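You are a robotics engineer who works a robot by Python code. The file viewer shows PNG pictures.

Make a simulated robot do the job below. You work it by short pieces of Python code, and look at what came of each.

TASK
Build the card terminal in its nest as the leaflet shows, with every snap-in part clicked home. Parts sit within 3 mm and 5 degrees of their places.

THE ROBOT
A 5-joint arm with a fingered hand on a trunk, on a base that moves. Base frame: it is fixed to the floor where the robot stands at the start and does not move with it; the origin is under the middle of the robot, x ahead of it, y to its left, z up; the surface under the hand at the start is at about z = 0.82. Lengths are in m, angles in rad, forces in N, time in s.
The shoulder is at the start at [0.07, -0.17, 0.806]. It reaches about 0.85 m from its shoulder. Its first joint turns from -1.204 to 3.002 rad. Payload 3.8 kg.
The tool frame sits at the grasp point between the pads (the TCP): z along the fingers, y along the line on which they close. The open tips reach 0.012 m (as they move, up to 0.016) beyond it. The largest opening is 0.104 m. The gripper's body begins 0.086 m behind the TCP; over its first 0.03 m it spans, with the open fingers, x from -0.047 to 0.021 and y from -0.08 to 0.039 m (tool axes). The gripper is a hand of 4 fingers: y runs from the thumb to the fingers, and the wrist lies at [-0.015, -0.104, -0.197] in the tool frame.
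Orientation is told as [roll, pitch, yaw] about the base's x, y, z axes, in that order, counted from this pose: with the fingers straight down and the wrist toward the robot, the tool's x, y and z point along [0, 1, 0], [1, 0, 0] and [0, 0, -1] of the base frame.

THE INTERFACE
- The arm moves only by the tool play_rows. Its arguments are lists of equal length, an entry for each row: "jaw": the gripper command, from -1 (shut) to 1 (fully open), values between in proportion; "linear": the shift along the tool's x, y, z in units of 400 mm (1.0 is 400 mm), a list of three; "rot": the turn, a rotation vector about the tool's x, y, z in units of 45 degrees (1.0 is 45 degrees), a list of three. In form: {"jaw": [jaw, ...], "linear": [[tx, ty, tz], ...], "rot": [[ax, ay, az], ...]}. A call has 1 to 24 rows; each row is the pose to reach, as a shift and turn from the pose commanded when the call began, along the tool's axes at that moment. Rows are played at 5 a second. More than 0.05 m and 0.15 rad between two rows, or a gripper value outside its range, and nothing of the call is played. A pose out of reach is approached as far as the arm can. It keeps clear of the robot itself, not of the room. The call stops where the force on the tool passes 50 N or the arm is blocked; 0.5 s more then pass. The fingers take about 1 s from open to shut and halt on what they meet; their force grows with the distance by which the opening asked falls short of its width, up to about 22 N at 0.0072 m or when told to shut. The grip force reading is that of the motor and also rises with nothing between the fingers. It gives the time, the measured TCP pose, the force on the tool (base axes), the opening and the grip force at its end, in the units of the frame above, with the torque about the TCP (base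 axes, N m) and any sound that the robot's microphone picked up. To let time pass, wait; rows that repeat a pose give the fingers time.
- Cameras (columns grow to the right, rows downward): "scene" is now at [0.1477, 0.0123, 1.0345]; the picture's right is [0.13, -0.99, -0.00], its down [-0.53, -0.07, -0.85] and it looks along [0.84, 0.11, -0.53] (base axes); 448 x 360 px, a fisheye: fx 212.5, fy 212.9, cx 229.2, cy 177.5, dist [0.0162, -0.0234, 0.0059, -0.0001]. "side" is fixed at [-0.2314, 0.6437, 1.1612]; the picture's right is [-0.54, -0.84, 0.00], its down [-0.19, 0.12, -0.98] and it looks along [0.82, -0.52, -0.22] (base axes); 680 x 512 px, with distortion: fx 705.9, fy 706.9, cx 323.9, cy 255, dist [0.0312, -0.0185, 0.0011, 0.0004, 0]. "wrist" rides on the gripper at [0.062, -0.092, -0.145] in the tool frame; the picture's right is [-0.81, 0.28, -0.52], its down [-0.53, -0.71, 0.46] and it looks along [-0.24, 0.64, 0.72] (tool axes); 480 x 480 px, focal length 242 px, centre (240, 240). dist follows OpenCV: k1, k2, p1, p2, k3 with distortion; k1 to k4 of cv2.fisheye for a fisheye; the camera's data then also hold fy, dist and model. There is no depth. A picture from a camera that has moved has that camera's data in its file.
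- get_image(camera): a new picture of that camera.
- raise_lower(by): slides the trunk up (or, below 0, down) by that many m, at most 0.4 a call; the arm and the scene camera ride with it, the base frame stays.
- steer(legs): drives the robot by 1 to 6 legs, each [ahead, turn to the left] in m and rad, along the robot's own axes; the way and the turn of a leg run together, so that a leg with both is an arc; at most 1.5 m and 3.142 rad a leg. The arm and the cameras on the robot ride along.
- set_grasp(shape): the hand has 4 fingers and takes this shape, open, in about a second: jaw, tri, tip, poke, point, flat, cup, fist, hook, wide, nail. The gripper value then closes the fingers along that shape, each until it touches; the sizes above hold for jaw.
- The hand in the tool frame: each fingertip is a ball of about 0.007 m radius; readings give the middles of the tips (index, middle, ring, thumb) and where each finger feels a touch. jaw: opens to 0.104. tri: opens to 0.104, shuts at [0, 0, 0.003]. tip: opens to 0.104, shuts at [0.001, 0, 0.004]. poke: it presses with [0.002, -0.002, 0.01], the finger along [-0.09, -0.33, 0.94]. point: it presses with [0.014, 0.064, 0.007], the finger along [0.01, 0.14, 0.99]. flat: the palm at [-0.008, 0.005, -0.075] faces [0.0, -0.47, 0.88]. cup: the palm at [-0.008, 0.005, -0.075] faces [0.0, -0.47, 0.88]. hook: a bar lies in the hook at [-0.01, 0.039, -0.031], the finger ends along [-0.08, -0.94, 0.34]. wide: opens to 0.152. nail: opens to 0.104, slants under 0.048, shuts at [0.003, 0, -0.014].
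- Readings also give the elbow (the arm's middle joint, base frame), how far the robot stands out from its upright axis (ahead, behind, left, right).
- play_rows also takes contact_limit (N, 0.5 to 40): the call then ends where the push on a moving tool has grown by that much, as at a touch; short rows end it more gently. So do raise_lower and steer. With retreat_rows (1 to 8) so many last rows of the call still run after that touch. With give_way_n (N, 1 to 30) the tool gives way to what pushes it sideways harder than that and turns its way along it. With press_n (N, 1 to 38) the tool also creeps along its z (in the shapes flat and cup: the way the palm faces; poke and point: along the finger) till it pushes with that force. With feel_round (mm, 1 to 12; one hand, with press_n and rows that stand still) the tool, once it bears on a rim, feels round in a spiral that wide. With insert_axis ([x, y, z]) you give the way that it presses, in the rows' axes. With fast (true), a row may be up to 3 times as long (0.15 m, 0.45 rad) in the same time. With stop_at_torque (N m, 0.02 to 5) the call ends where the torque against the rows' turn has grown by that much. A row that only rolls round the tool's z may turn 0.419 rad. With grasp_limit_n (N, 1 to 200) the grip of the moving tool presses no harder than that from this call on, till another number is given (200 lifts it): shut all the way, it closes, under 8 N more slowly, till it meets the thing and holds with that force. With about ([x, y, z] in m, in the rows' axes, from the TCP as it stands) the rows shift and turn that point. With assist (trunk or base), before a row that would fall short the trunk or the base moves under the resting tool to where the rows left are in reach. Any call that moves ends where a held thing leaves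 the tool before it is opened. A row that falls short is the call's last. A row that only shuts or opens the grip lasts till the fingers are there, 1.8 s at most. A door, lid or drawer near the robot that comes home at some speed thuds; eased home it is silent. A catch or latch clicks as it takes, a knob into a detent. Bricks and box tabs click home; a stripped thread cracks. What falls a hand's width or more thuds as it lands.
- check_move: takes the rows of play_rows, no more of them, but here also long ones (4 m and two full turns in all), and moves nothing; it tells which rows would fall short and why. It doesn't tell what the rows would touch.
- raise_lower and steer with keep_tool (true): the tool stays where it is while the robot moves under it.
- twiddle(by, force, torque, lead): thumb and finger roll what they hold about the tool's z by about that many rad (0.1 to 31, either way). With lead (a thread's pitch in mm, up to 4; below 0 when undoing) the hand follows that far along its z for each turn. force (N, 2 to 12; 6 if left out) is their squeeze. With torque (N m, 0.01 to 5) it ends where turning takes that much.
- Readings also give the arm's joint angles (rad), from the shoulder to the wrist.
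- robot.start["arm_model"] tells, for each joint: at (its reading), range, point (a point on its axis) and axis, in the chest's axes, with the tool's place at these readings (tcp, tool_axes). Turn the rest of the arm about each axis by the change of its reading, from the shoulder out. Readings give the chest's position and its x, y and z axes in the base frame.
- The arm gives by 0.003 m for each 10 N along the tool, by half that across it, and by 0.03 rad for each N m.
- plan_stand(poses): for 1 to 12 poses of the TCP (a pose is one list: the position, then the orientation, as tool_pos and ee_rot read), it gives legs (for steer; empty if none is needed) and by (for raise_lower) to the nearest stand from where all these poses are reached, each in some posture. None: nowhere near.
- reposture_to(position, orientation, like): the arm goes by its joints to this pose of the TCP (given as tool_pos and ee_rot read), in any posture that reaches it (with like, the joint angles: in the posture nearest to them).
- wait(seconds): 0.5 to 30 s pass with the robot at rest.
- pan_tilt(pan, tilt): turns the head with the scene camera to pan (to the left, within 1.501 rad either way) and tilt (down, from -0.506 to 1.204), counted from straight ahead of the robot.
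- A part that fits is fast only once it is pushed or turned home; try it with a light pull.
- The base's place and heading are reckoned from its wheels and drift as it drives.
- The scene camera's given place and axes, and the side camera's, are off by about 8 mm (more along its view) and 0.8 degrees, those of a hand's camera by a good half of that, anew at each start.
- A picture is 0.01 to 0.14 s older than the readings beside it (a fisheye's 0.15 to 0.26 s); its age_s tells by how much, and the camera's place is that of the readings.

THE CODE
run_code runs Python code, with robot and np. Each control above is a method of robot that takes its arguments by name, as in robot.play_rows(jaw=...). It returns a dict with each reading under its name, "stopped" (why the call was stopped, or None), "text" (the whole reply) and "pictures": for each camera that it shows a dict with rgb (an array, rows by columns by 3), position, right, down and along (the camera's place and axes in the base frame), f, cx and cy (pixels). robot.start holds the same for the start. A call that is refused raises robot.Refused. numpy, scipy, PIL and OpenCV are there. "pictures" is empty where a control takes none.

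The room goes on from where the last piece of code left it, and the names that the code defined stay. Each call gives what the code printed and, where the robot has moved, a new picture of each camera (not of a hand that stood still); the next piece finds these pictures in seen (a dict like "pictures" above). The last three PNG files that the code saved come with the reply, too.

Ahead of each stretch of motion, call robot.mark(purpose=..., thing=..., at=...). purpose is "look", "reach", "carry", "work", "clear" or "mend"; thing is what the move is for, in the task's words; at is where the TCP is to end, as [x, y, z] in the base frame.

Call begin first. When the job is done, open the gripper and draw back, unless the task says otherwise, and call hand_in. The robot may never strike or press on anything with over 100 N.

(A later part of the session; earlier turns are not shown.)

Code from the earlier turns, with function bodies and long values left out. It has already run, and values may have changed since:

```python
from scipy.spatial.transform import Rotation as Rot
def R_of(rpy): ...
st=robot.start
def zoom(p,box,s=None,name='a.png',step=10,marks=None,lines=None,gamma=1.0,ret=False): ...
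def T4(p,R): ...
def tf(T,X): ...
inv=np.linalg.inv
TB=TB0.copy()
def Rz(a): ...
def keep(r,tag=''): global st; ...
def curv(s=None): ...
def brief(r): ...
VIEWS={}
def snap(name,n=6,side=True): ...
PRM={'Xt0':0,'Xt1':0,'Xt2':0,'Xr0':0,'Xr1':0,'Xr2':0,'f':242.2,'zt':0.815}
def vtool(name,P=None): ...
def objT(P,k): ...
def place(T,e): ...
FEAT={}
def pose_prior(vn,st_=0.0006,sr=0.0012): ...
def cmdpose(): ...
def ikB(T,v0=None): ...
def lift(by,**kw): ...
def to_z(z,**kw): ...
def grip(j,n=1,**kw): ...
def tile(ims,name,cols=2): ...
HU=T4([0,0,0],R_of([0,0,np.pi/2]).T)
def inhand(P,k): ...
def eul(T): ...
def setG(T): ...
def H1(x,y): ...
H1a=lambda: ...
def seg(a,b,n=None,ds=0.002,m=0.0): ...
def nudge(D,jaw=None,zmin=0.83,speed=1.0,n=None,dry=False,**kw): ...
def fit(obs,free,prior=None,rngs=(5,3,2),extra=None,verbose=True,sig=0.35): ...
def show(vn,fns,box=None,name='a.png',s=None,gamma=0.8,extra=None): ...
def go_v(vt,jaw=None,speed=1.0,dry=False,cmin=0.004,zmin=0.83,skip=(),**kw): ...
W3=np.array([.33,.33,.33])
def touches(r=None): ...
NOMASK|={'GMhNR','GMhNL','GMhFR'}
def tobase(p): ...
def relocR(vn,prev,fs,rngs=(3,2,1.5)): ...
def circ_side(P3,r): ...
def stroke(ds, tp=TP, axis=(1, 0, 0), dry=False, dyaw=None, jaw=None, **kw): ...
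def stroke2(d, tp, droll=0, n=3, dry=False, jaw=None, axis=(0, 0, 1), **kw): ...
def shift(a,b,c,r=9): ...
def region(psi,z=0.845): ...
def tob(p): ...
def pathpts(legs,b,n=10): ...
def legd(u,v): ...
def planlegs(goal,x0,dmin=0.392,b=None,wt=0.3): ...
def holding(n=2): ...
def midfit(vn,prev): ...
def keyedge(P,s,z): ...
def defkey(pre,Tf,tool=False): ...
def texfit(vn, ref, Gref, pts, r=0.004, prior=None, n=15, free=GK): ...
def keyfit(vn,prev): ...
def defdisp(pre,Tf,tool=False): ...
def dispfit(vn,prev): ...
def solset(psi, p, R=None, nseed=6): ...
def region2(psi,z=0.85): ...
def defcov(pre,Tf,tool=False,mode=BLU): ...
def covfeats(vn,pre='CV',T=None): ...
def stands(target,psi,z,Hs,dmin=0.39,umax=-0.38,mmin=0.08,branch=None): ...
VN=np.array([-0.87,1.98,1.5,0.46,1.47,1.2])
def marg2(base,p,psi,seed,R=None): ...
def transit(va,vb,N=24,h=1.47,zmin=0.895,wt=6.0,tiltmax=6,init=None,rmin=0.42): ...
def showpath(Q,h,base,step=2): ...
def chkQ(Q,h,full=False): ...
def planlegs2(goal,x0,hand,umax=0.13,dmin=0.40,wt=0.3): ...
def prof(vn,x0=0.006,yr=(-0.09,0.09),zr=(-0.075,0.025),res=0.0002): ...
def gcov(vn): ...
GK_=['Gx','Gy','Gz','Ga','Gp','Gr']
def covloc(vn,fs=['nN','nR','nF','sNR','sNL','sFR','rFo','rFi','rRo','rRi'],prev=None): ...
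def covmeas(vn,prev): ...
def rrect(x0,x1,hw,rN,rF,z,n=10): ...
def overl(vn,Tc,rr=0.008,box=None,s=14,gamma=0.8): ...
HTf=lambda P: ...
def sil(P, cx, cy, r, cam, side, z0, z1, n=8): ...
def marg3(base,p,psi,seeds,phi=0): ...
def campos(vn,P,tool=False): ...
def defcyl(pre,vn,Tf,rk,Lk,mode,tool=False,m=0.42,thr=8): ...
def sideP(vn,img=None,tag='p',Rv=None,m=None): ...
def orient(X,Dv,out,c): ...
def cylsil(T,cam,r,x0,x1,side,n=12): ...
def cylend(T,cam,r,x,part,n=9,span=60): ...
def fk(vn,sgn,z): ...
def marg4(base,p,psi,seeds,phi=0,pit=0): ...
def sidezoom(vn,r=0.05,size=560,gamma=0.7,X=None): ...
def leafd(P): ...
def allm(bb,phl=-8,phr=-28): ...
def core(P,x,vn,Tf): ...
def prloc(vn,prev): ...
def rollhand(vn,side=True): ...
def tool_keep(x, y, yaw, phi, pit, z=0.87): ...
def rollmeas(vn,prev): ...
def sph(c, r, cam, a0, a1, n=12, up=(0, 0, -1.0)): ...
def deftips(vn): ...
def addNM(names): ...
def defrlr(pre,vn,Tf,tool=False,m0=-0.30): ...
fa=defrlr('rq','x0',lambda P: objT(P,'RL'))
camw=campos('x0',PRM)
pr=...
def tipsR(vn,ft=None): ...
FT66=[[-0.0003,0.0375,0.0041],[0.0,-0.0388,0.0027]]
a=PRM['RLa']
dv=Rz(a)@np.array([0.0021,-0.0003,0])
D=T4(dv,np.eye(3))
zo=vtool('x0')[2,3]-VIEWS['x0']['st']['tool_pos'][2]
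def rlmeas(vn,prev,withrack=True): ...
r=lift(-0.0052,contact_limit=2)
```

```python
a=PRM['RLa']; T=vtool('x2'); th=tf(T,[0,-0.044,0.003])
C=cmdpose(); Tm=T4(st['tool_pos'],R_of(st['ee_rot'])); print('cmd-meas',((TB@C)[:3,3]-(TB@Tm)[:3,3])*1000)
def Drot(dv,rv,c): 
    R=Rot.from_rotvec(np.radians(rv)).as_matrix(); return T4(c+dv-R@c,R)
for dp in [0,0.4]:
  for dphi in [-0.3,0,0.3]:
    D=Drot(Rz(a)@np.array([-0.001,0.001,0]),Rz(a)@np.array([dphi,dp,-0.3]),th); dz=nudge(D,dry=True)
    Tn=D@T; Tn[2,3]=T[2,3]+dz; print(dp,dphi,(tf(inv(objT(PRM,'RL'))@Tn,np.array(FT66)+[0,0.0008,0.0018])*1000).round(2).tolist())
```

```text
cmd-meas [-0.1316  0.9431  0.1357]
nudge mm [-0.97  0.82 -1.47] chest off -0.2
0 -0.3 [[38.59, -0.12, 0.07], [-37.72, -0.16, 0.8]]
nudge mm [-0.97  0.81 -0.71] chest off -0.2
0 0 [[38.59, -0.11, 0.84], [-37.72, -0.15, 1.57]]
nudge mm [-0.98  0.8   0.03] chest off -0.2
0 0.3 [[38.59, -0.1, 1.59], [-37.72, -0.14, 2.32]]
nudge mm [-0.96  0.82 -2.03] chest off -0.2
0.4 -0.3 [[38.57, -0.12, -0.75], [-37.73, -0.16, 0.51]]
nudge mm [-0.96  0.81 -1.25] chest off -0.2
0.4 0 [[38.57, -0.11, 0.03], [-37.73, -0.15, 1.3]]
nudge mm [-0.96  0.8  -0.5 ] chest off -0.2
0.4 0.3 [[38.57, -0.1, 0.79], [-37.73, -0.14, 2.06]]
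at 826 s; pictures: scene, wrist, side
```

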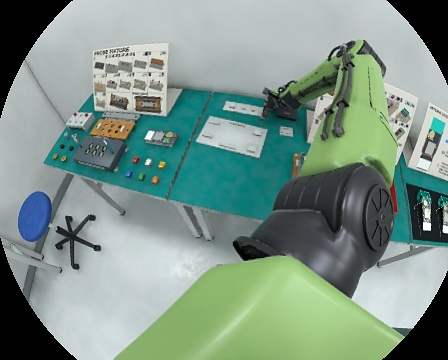

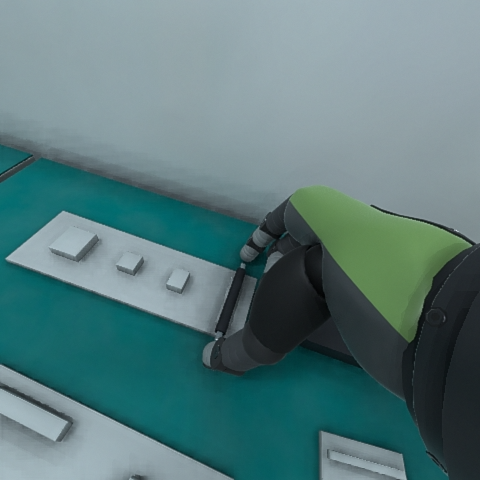

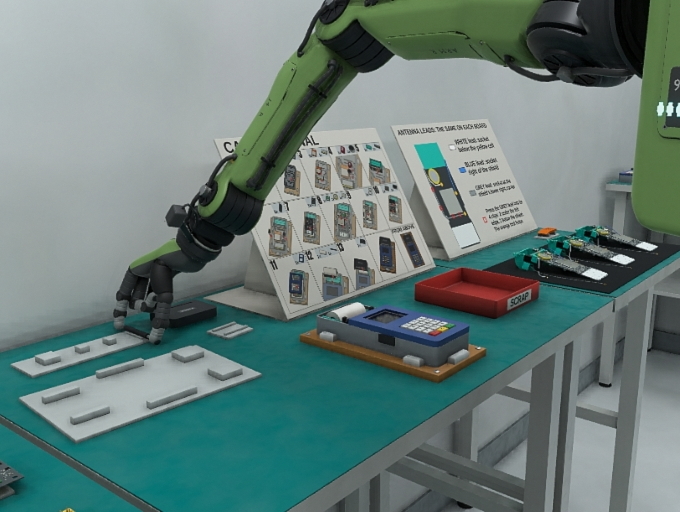

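```python
D=Drot(Rz(a)@np.array([-0.0008,0.001,0]),Rz(a)@np.array([0.3,0.4,-0.3]),th); r=nudge(D,zmin=0.828); print(touches()); q=rlmeas('x3','x2')
```

```text
nudge mm [-0.76  0.79 -0.39] chest off -0.2
t 826.9 stop None | tcp [301.8 189.3 831.3] rpy [22.23 -0.57 -2.65] | F [0.0, 0.9, 1.0] M [-0.01, 0.01, 0.01] | w 0.0729 gf 0.0 | base [-458.3  122.2] 60.74 chest 1.2237
   >> joints allow a turn about the tool's z of: [0.0, 0.0]
[None, None, None, None]
x3:rqax3 13/16 0.22 | x3:rqbx3 16/16 0.10 | x3:YtF 34/36 0.12 | x3:YtL 12/12 0.11 | x3:YbN 32/36 0.29
x3.t0=-1.02(0.20)  x3.t1=0.15(0.09)  x3.t2=2.46(0.33)  x3.r0=0.18(0.10)  x3.r1=0.22(0.11)  x3.r2=0.15(0.09)
tips in roller frame [[42.75, -0.41, 1.92], [-44.06, -0.43, 3.01]]
tips in roller frame [[37.75, -0.29, 1.93], [-38.56, -0.07, 2.88]]
[300.82 189.41 833.78] mm [179.63 -22.4   87.63] deg
at 827 s; pictures: scene, wrist, side, a.png
```

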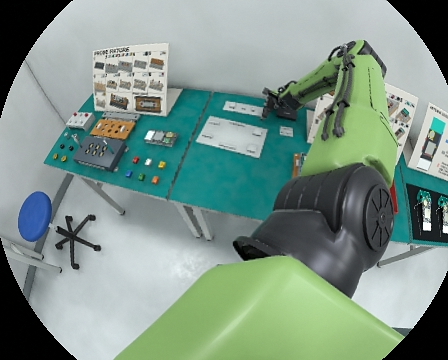

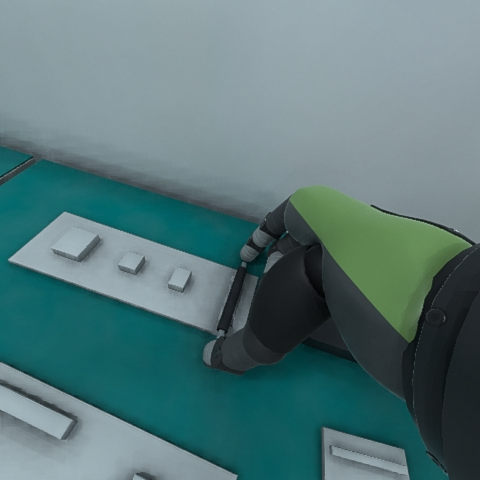

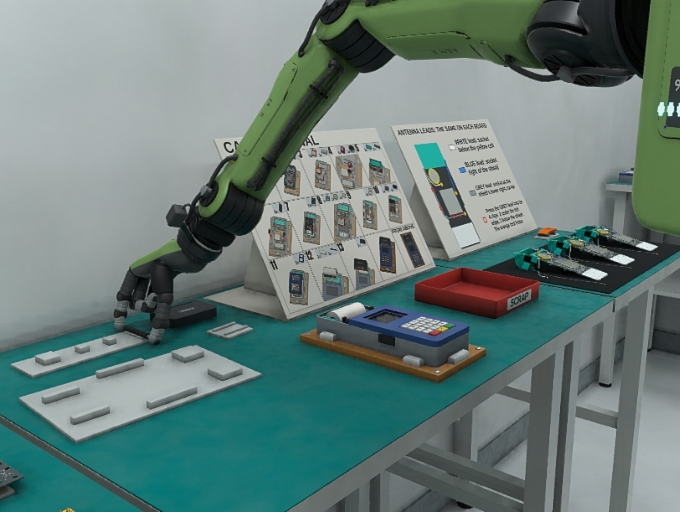

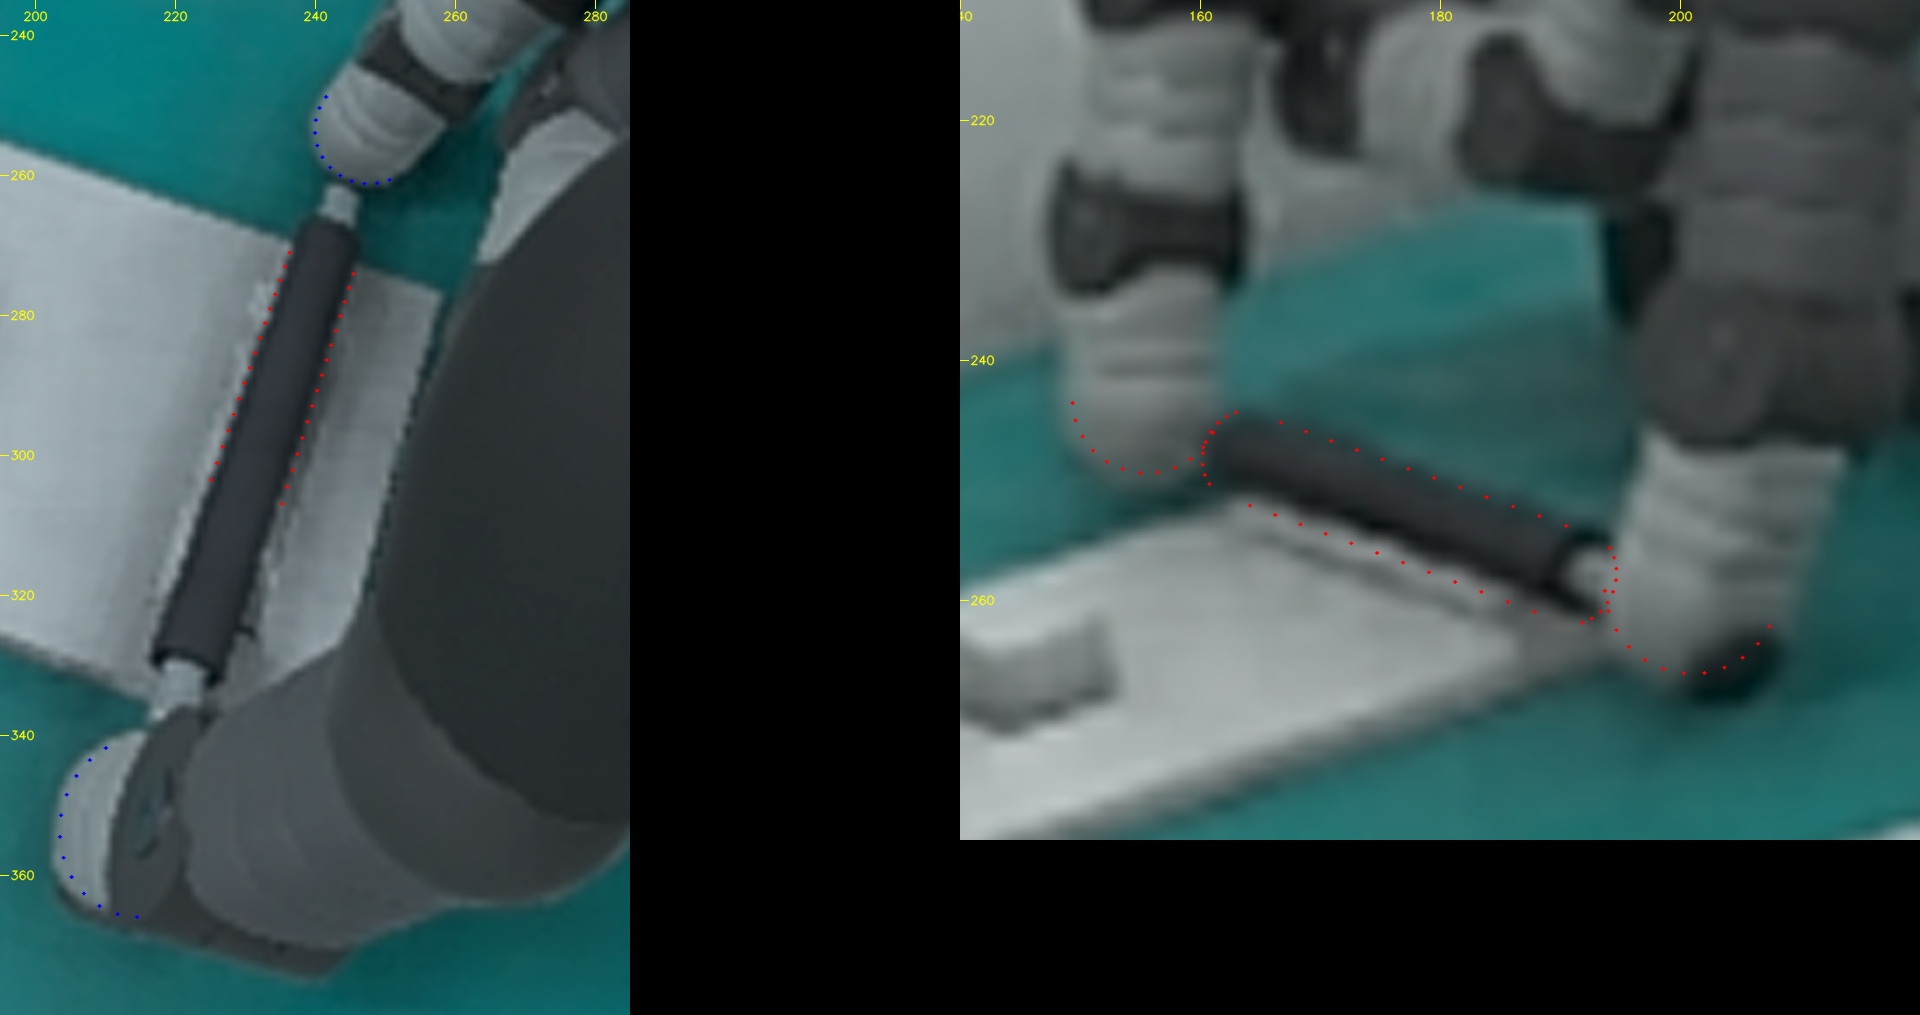

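```python
r=grip(-1,1,grasp_limit_n=3); print(touches()); q=rlmeas('x4','x3')
tc=[t for t in touches() if t]; print((tf(inv(objT(PRM,'RL'))@vtool('x4'),np.array(tc)+[0,0.0008,0.0018])*1000).round(1))
```

```text
t 828.0 stop None | tcp [302.  188.7 831.3] rpy [22.23 -0.57 -2.65] | F [0.2, -0.4, 1.5] M [-0.06, 0.06, 0.0] | w 0.0638 gf 3.5 | base [-458.3  122. ] 60.74 chest 1.2237
   >> mean force: [-0.66, -0.24, 1.49]
   >> touch: [[-0.0005, 0.0325, 0.0037], -, -, [-0.0018, -0.0376, 0.0062]]
   >> joints allow a turn about the tool's z of: [0.0, 0.0]
   tips [[-0.0007, 0.0388, 0.0035], [-0.0091, -0.0042, -0.0505], [-0.0251, -0.0068, -0.0588], [0.0001, -0.039, 0.0031]]
[[-0.0005, 0.0325, 0.0037], None, None, [-0.0018, -0.0376, 0.0062]]
x4:rqax4 12/16 0.33 | x4:rqbx4 16/16 0.12 | x4:YtF 34/36 0.12 | x4:YtL 12/12 0.07 | x4:YbN 33/36 0.33
x4.t0=-0.93(0.20)  x4.t1=0.68(0.10)  x4.t2=2.03(0.33)  x4.r0=0.17(0.10)  x4.r1=0.25(0.11)  x4.r2=0.36(0.09)
tips in roller frame [[39.25, -0.78, 1.88], [-38.55, 0.01, 2.13]]
tips in roller frame [[37.96, -0.17, 1.48], [-38.35, -0.24, 2.46]]
[301.03 189.38 833.35] mm [179.66 -22.39  87.84] deg
[[ 33.   -0.5   1.7]
 [-37.1  -0.6  -1.5]]
at 828 s; pictures: scene, wrist, side, a.png
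```

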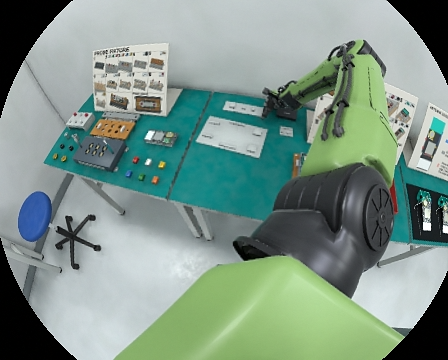

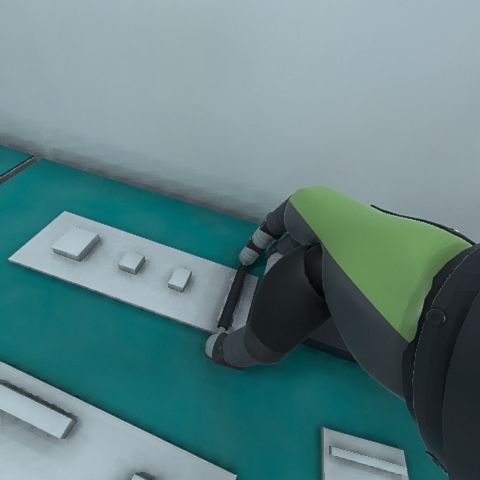

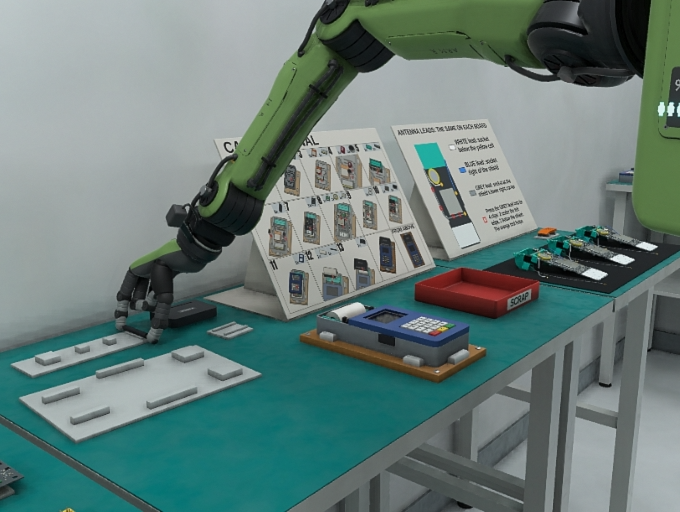

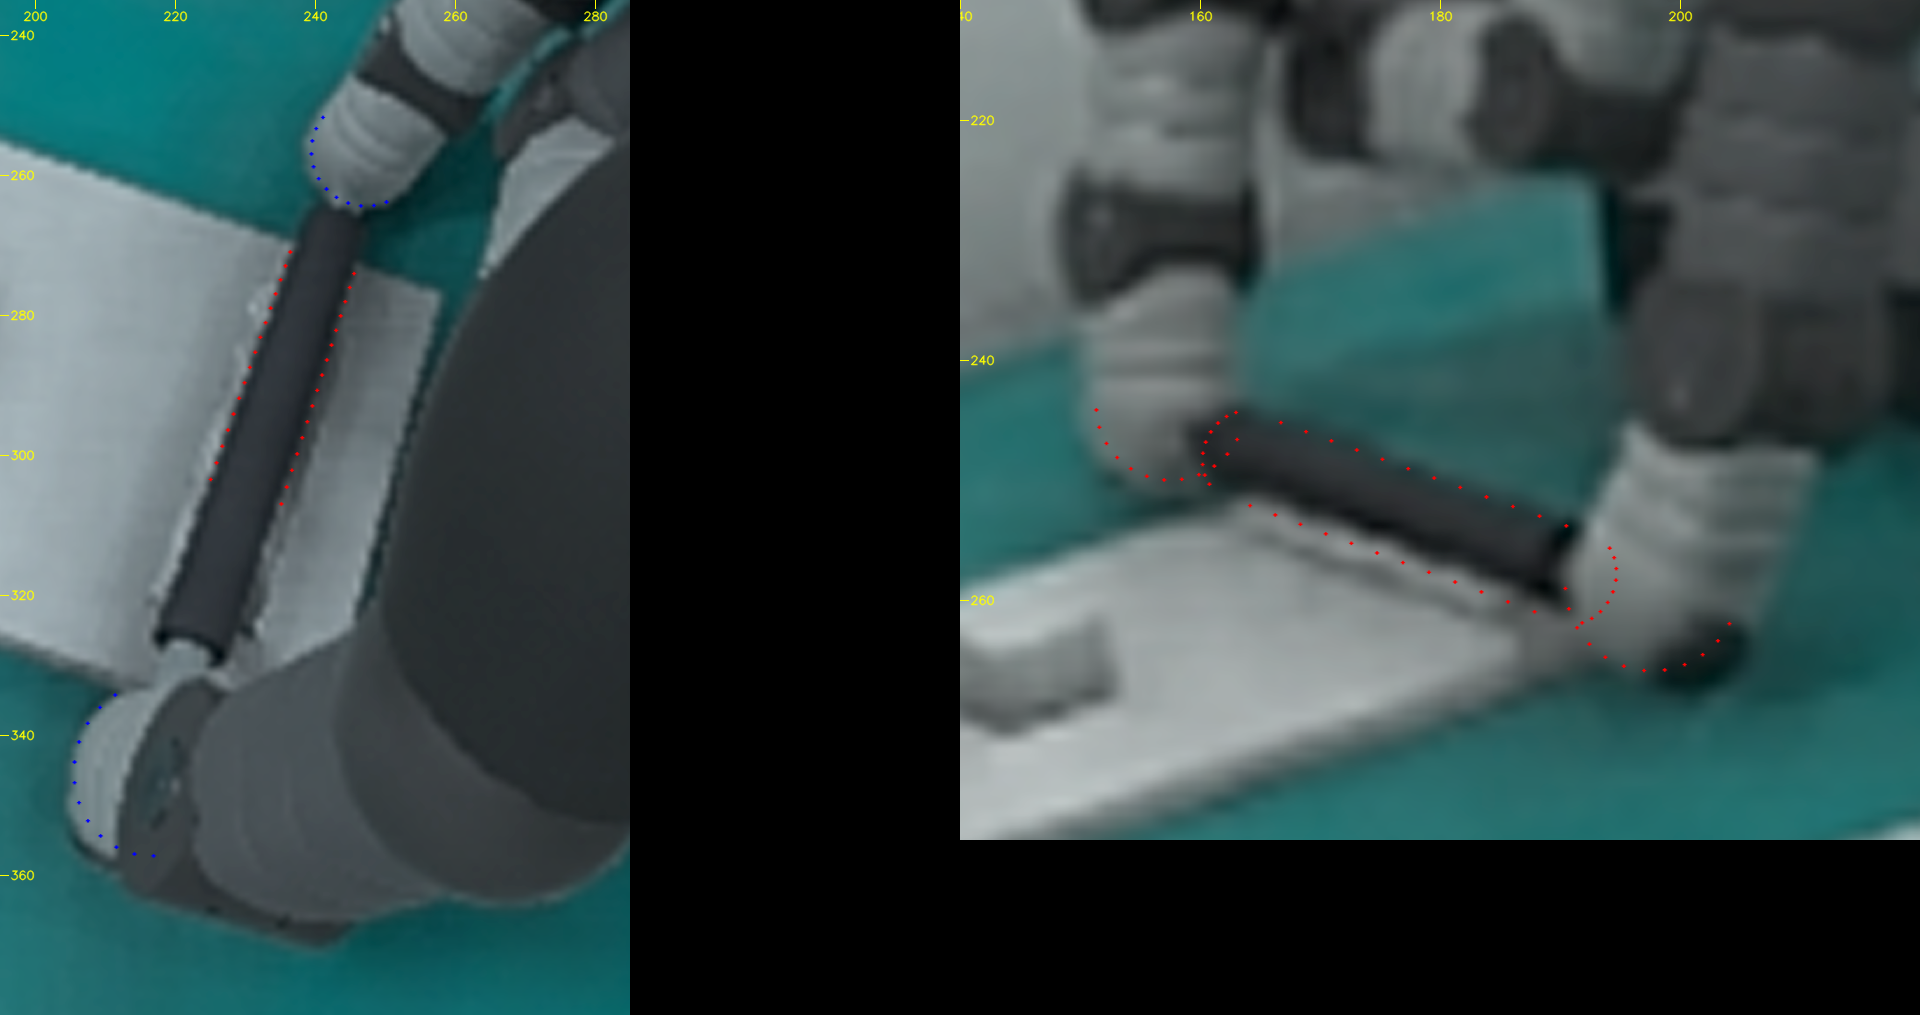

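```python
robot.mark(purpose='carry',thing='platen roller',at=tobase((0.0483,0.0,0.868)))
r=lift(0.005,contact_limit=6); print(touches(),r['fingertips']); snap('x5')
def both(vns,name='a.png'):
    ims=[]
    for vn in vns:
        ims.append(zoom(VIEWS[vn],(205,245,265,345),s=7,name=None,ret=True,gamma=0.7)); sx=sideP(vn); ims.append(zoom(VIEWS[sx],(145,225,215,275),s=6,name=None,ret=True,gamma=0.7))
    tile(ims,name,cols=4)
both(['x4','x5'])
```

```text
t 828.8 stop None | tcp [302.2 190.  836.8] rpy [22.35 -0.63 -2.82] | F [-0.7, -0.9, 0.8] M [0.01, -0.01, -0.01] | w 0.0633 gf 2.9 | base [-458.1  122.1] 60.74 chest 1.2293
   >> touch: [[0.0009, 0.0336, 0.004], -, -, [-0.0001, -0.0328, 0.0025]]
[[0.0009, 0.0336, 0.004], None, None, [-0.0001, -0.0328, 0.0025]] [[-0.0007, 0.0388, 0.0035], [-0.0086, -0.0037, -0.0533], [-0.0256, -0.0064, -0.0607], [0.0001, -0.039, 0.0031]]
at 829 s; pictures: scene, wrist, side, a.png
```

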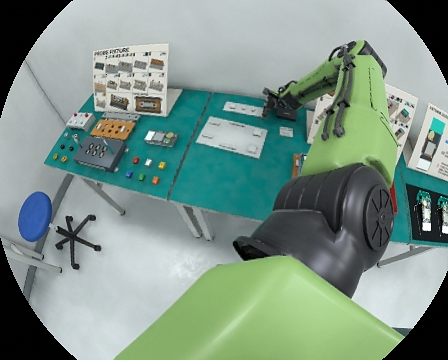

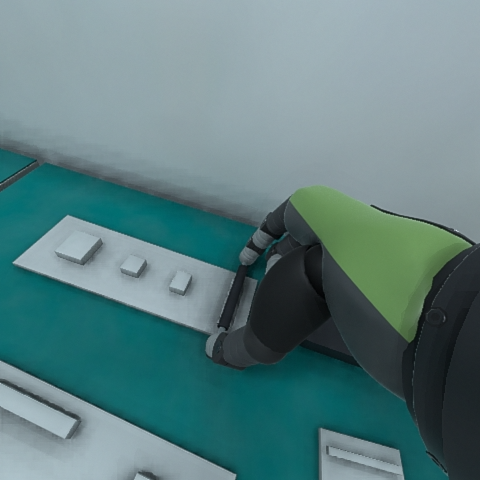

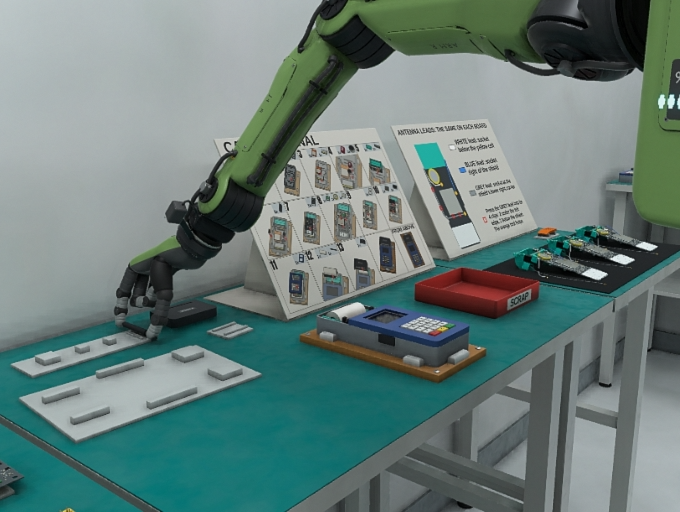

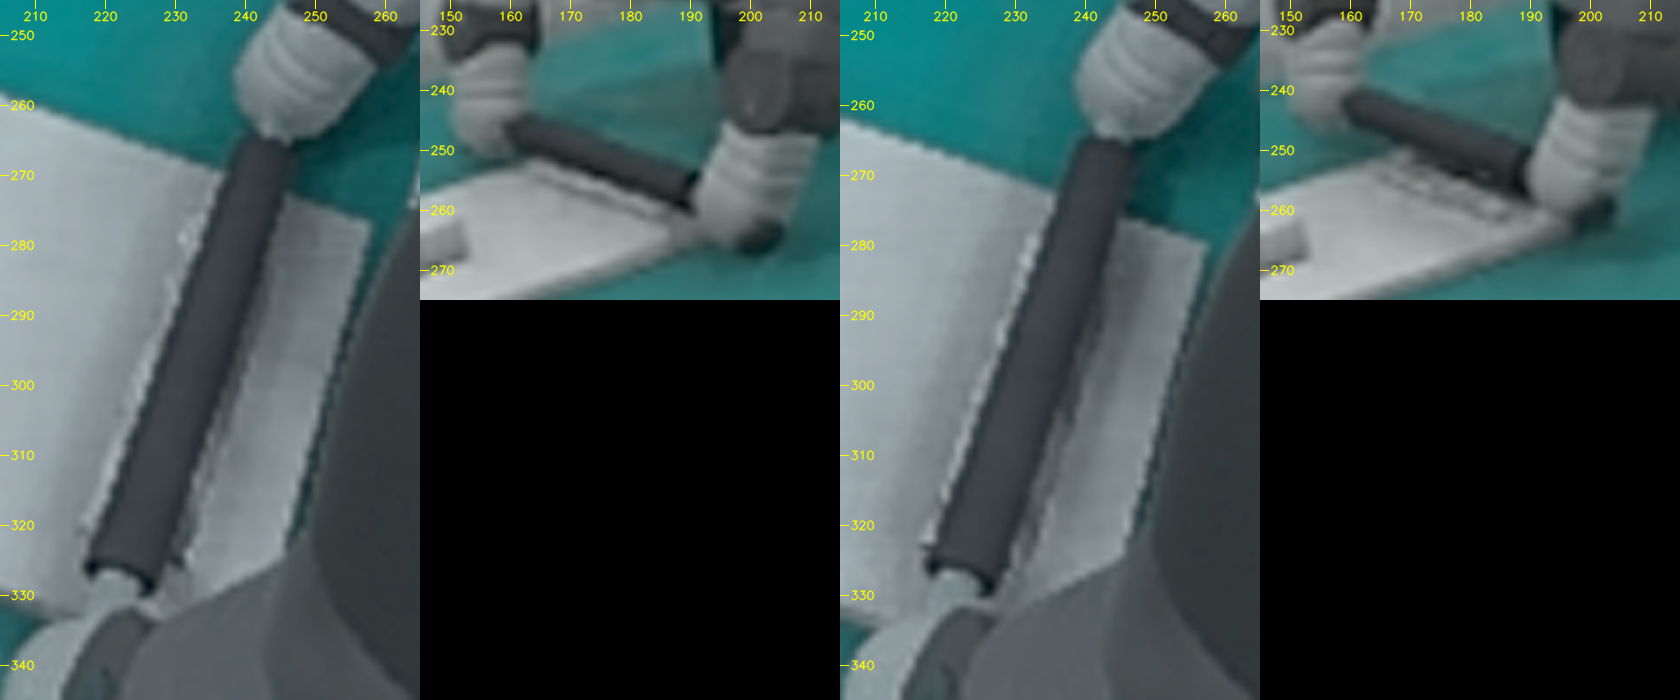

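```python
r=keep(robot.wait(seconds=3),'wait'); brief(r); print(touches()); snap('x6'); both(['x5','x6'])
setG(inv(vtool('x4')@HU)@T4([0.002,0,0],np.eye(3))@objT(PRM,'RL')); print(eul(objT(PRM,'G')))
def rlrhand(vn,side=False,sig=0.0008,verbose=1):
    Tf=lambda P: inhand(P,'G'); fa=defrlr('gq',vn,Tf,tool=True,m0=-0.42); cam=campos(vn,PRM,True)
    c=tf(inv(Tf(PRM)),cam)
    for sg,nm in [(1,'p'),(-1,'m')]:
        FEAT['gq'+nm+vn]=((lambda P,sg=sg: cylend(Tf(P),cam,P['RLr_'],sg*P['RLL']/2,1,n=5,span=25)),-np.array(W3),6,'tool')
    fa+=['gqp'+vn,'gqm'+vn]; addNM(fa)
    kk=['Gx','Gy','Gz','Ga','Gp']; fit([(vn,f) for f in fa],kk,{k:(PRM[k],sig if k[1] in 'xyz' else sig*15) for k in kk},rngs=(2.5,1.5,1.2),verbose=verbose); return fa
G4={k:PRM[k] for k in GK_}
for vn in ['x4','x5','x6']:
    PRM.update(G4); fa=rlrhand(vn)
show('x6',fa,box=(205,245,265,345),s=9,name='b.png')
```

```text
t 831.8 stop None | tcp [301.4 190.7 837.3] rpy [22.4  -0.69 -2.59] | F [-0.4, 0.2, 0.5] M [-0.04, 0.0, 0.01] | w 0.0633 gf 2.7 | base [-458.2  121.9] 60.76 chest 1.2291
   >> mean force: [0.04, -0.05, -0.02]
   >> touch: [[-0.0007, 0.0329, 0.0035], -, -, [-0.0002, -0.0336, 0.0028]]
[[-0.0007, 0.0329, 0.0035], None, None, [-0.0002, -0.0336, 0.0028]]
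[ 0.64  2.33 -7.14] mm [-22.39   0.35  90.01] deg
x4:gqax4 10/16 0.32 | x4:gqbx4 16/16 0.10 | x4:gqpx4 5/5 0.09 | x4:gqmx4 0/5 0.00
Gx=0.70(0.26)  Gy=2.06(0.50)  Gz=-7.36(0.61)  Ga=89.69(0.40)  Gp=0.27(0.64)
x5:gqax5 10/16 0.22 | x5:gqbx5 16/16 0.09 | x5:gqpx5 5/5 0.16 | x5:gqmx5 0/5 0.00
Gx=0.86(0.26)  Gy=2.05(0.51)  Gz=-7.33(0.61)  Ga=89.60(0.40)  Gp=0.22(0.64)
x6:gqax6 11/16 0.30 | x6:gqbx6 16/16 0.09 | x6:gqpx6 5/5 0.13 | x6:gqmx6 0/5 0.00
Gx=0.85(0.26)  Gy=2.08(0.51)  Gz=-7.31(0.61)  Ga=89.60(0.40)  Gp=0.21(0.64)
at 832 s; pictures: scene, wrist, side, a.png, b.png
```

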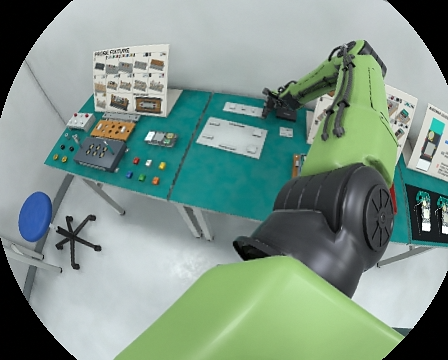

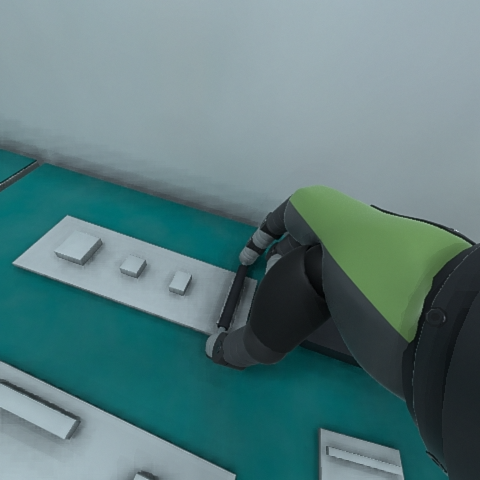

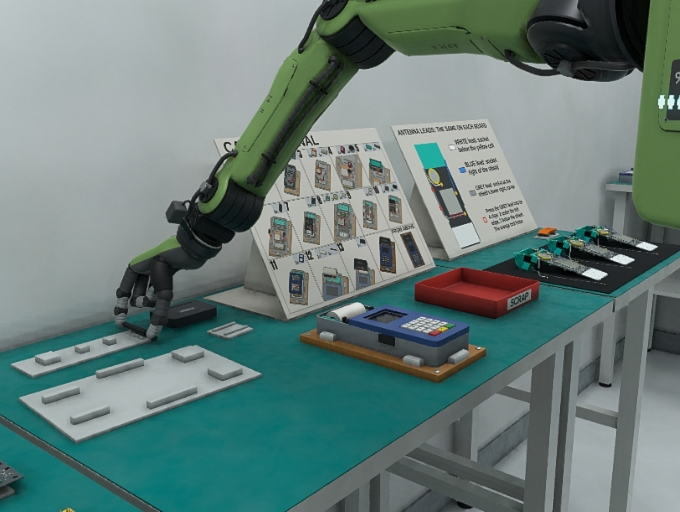

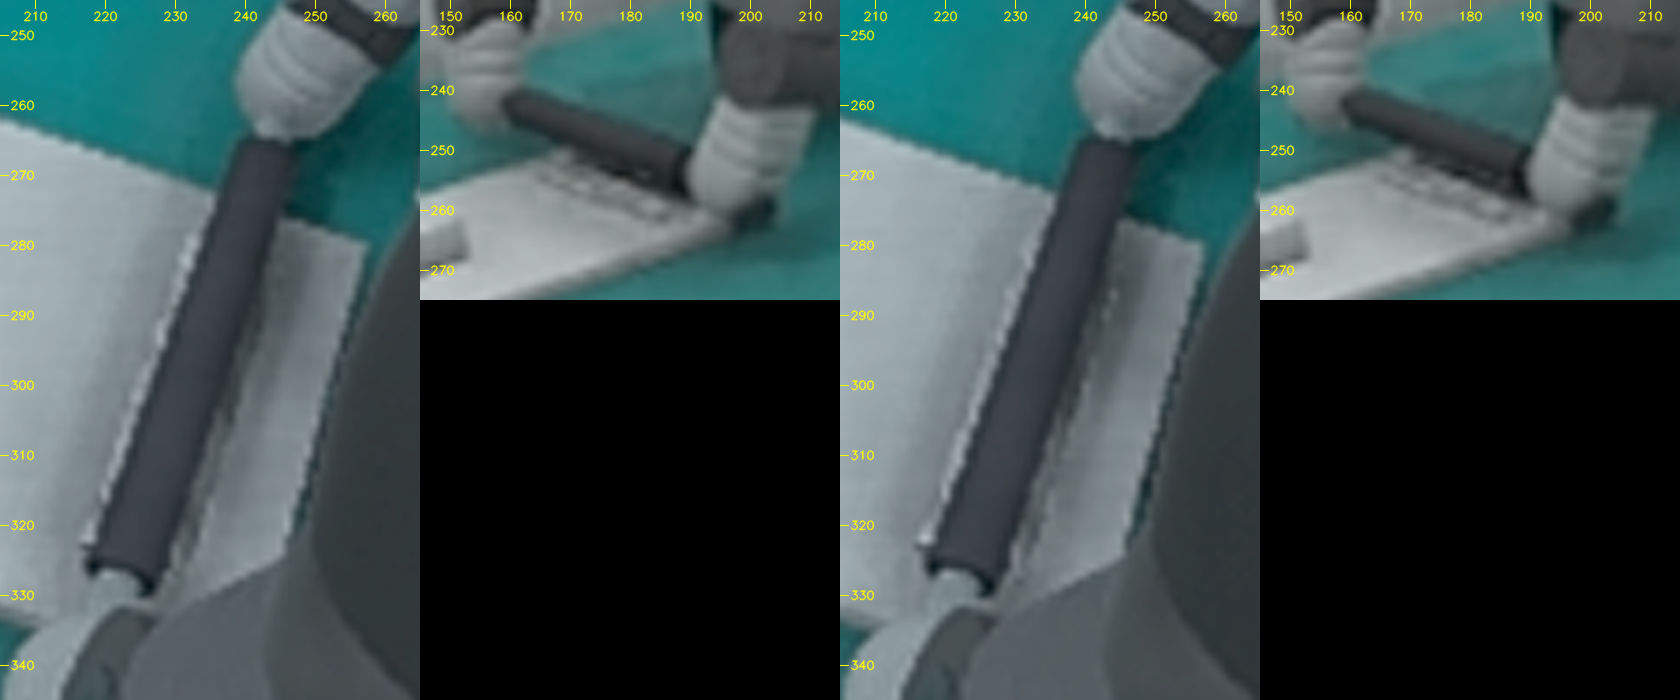

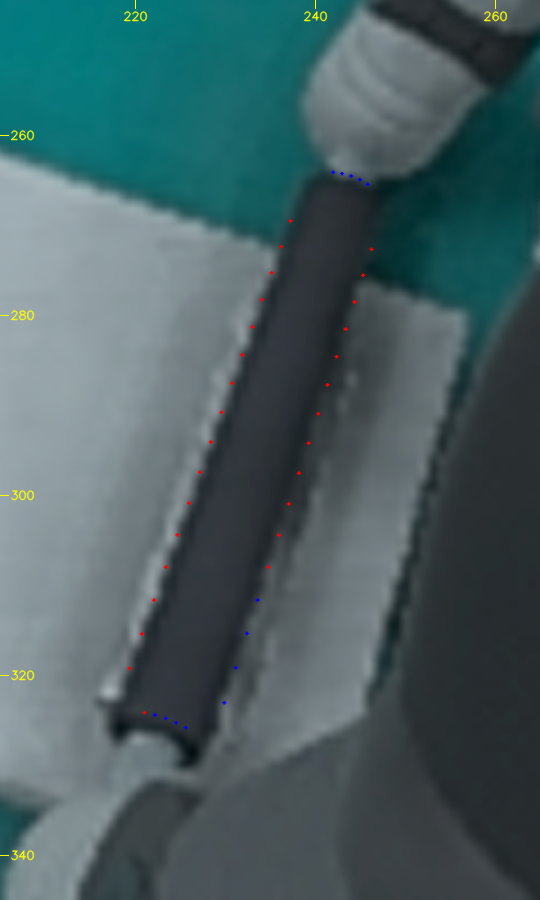

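```python
PRM.update(Gx=0.0004,Gy=0.001,Gz=-0.006,Gr=0); fa=rlrhand('x6',sig=0.0004)
xy=H1(0.0483,0); Tp=tool_keep(xy[0],xy[1],90+H1a()-0.6,3,-0.3,z=0.8295+0.050); vt=ikB(inv(TB)@Tp,VN); print(vt,curv())
need=vt[5]-curv()[5]; print(need)
r=lift(need); print(touches())
assert touches()[0] and touches()[3]
print(eul(go_v(vt,dry=True,speed=0.8)))
```

```text
x6:gqax6 12/16 0.32 | x6:gqbx6 16/16 0.10 | x6:gqpx6 5/5 0.18 | x6:gqmx6 1/5 1.44
Gx=0.34(0.15)  Gy=1.00(0.28)  Gz=-6.01(0.32)  Ga=89.55(0.26)  Gp=0.14(0.33)
[-1.0846  1.1281  1.3617  0.4891  0.6823  1.4349] [-1.03    1.787   1.408  -0.271   2.904   1.2291]
0.2058382298825412
t 834.7 stop None | tcp [ 301.6  188.7 1042.6] rpy [22.29 -0.57 -2.71] | F [-0.4, 0.4, -0.4] M [0.01, 0.02, 0.0] | w 0.0626 gf 2.8 | base [-458.1  121.7] 60.77 chest 1.4347
   >> touch: [[0.0004, 0.0342, 0.0041], -, -, [0.0013, -0.032, 0.0037]]
[[0.0004, 0.0342, 0.0041], None, None, [0.0013, -0.032, 0.0037]]
rows 20 z min 0.8858 max 1.0355 end 0.8858 (0.0091, 'housing', 0) every row is in reach
[ 47.7   -1.53 885.41] mm [179.7    3.   178.97] deg
at 835 s; pictures: scene, wrist, side
```

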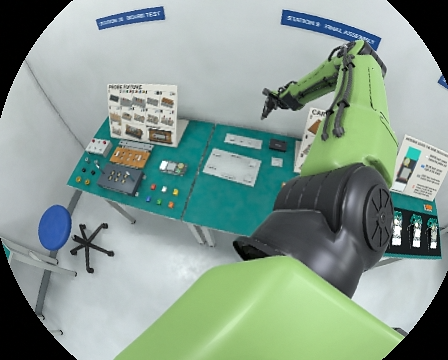

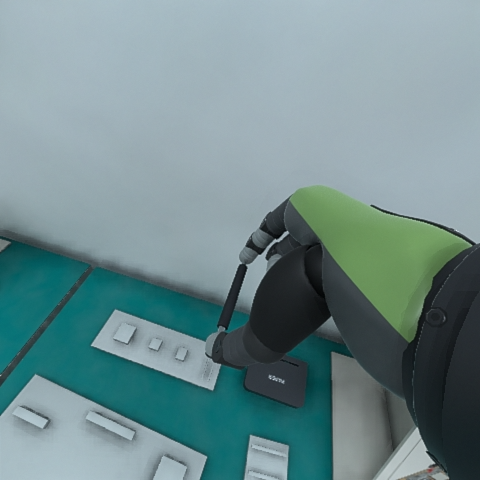

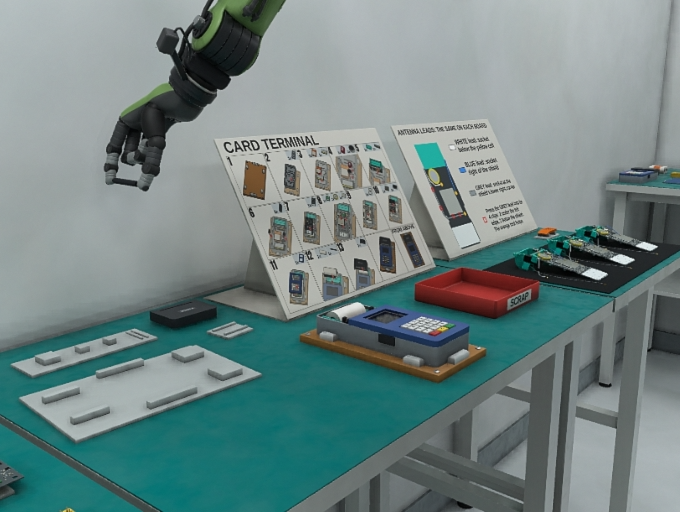

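```python
snap('x7')
r=go_v(vt,speed=0.8); print(touches()); snap('x8')
tile([zoom(VIEWS['x7'],(205,245,265,345),s=8,name=None,ret=True,gamma=0.7),zoom(VIEWS['x8'],(175,235,275,345),s=8,name=None,ret=True,gamma=0.7)],'a.png')
tile([sidezoom('x7',r=0.05,size=800),sidezoom('x8',r=0.05,size=800,X=vtool('x8')[:3,3]-[0,0,0.012])],'b.png')
```

```text
rows 20 z min 0.8858 max 1.0355 end 0.8858 (0.0091, 'housing', 0) every row is in reach
t 839.3 stop None | tcp [ 46.5  -1.9 885.4] rpy [-2.81 -0.29 88.91] | F [0.8, 0.1, -0.2] M [0.0, 0.01, 0.0] | w 0.0628 gf 2.5 | base [-458.1  121.6] 60.78 chest 1.435
   >> touch: [[0.0002, 0.0346, 0.0043], -, -, [-0.0003, -0.0315, 0.0025]]
   >> joints allow a turn about the tool's z of: [0.0, 0.0]
[[0.0002, 0.0346, 0.0043], None, None, [-0.0003, -0.0315, 0.0025]]
at 839 s; pictures: scene, wrist, side, a.png, b.png
```

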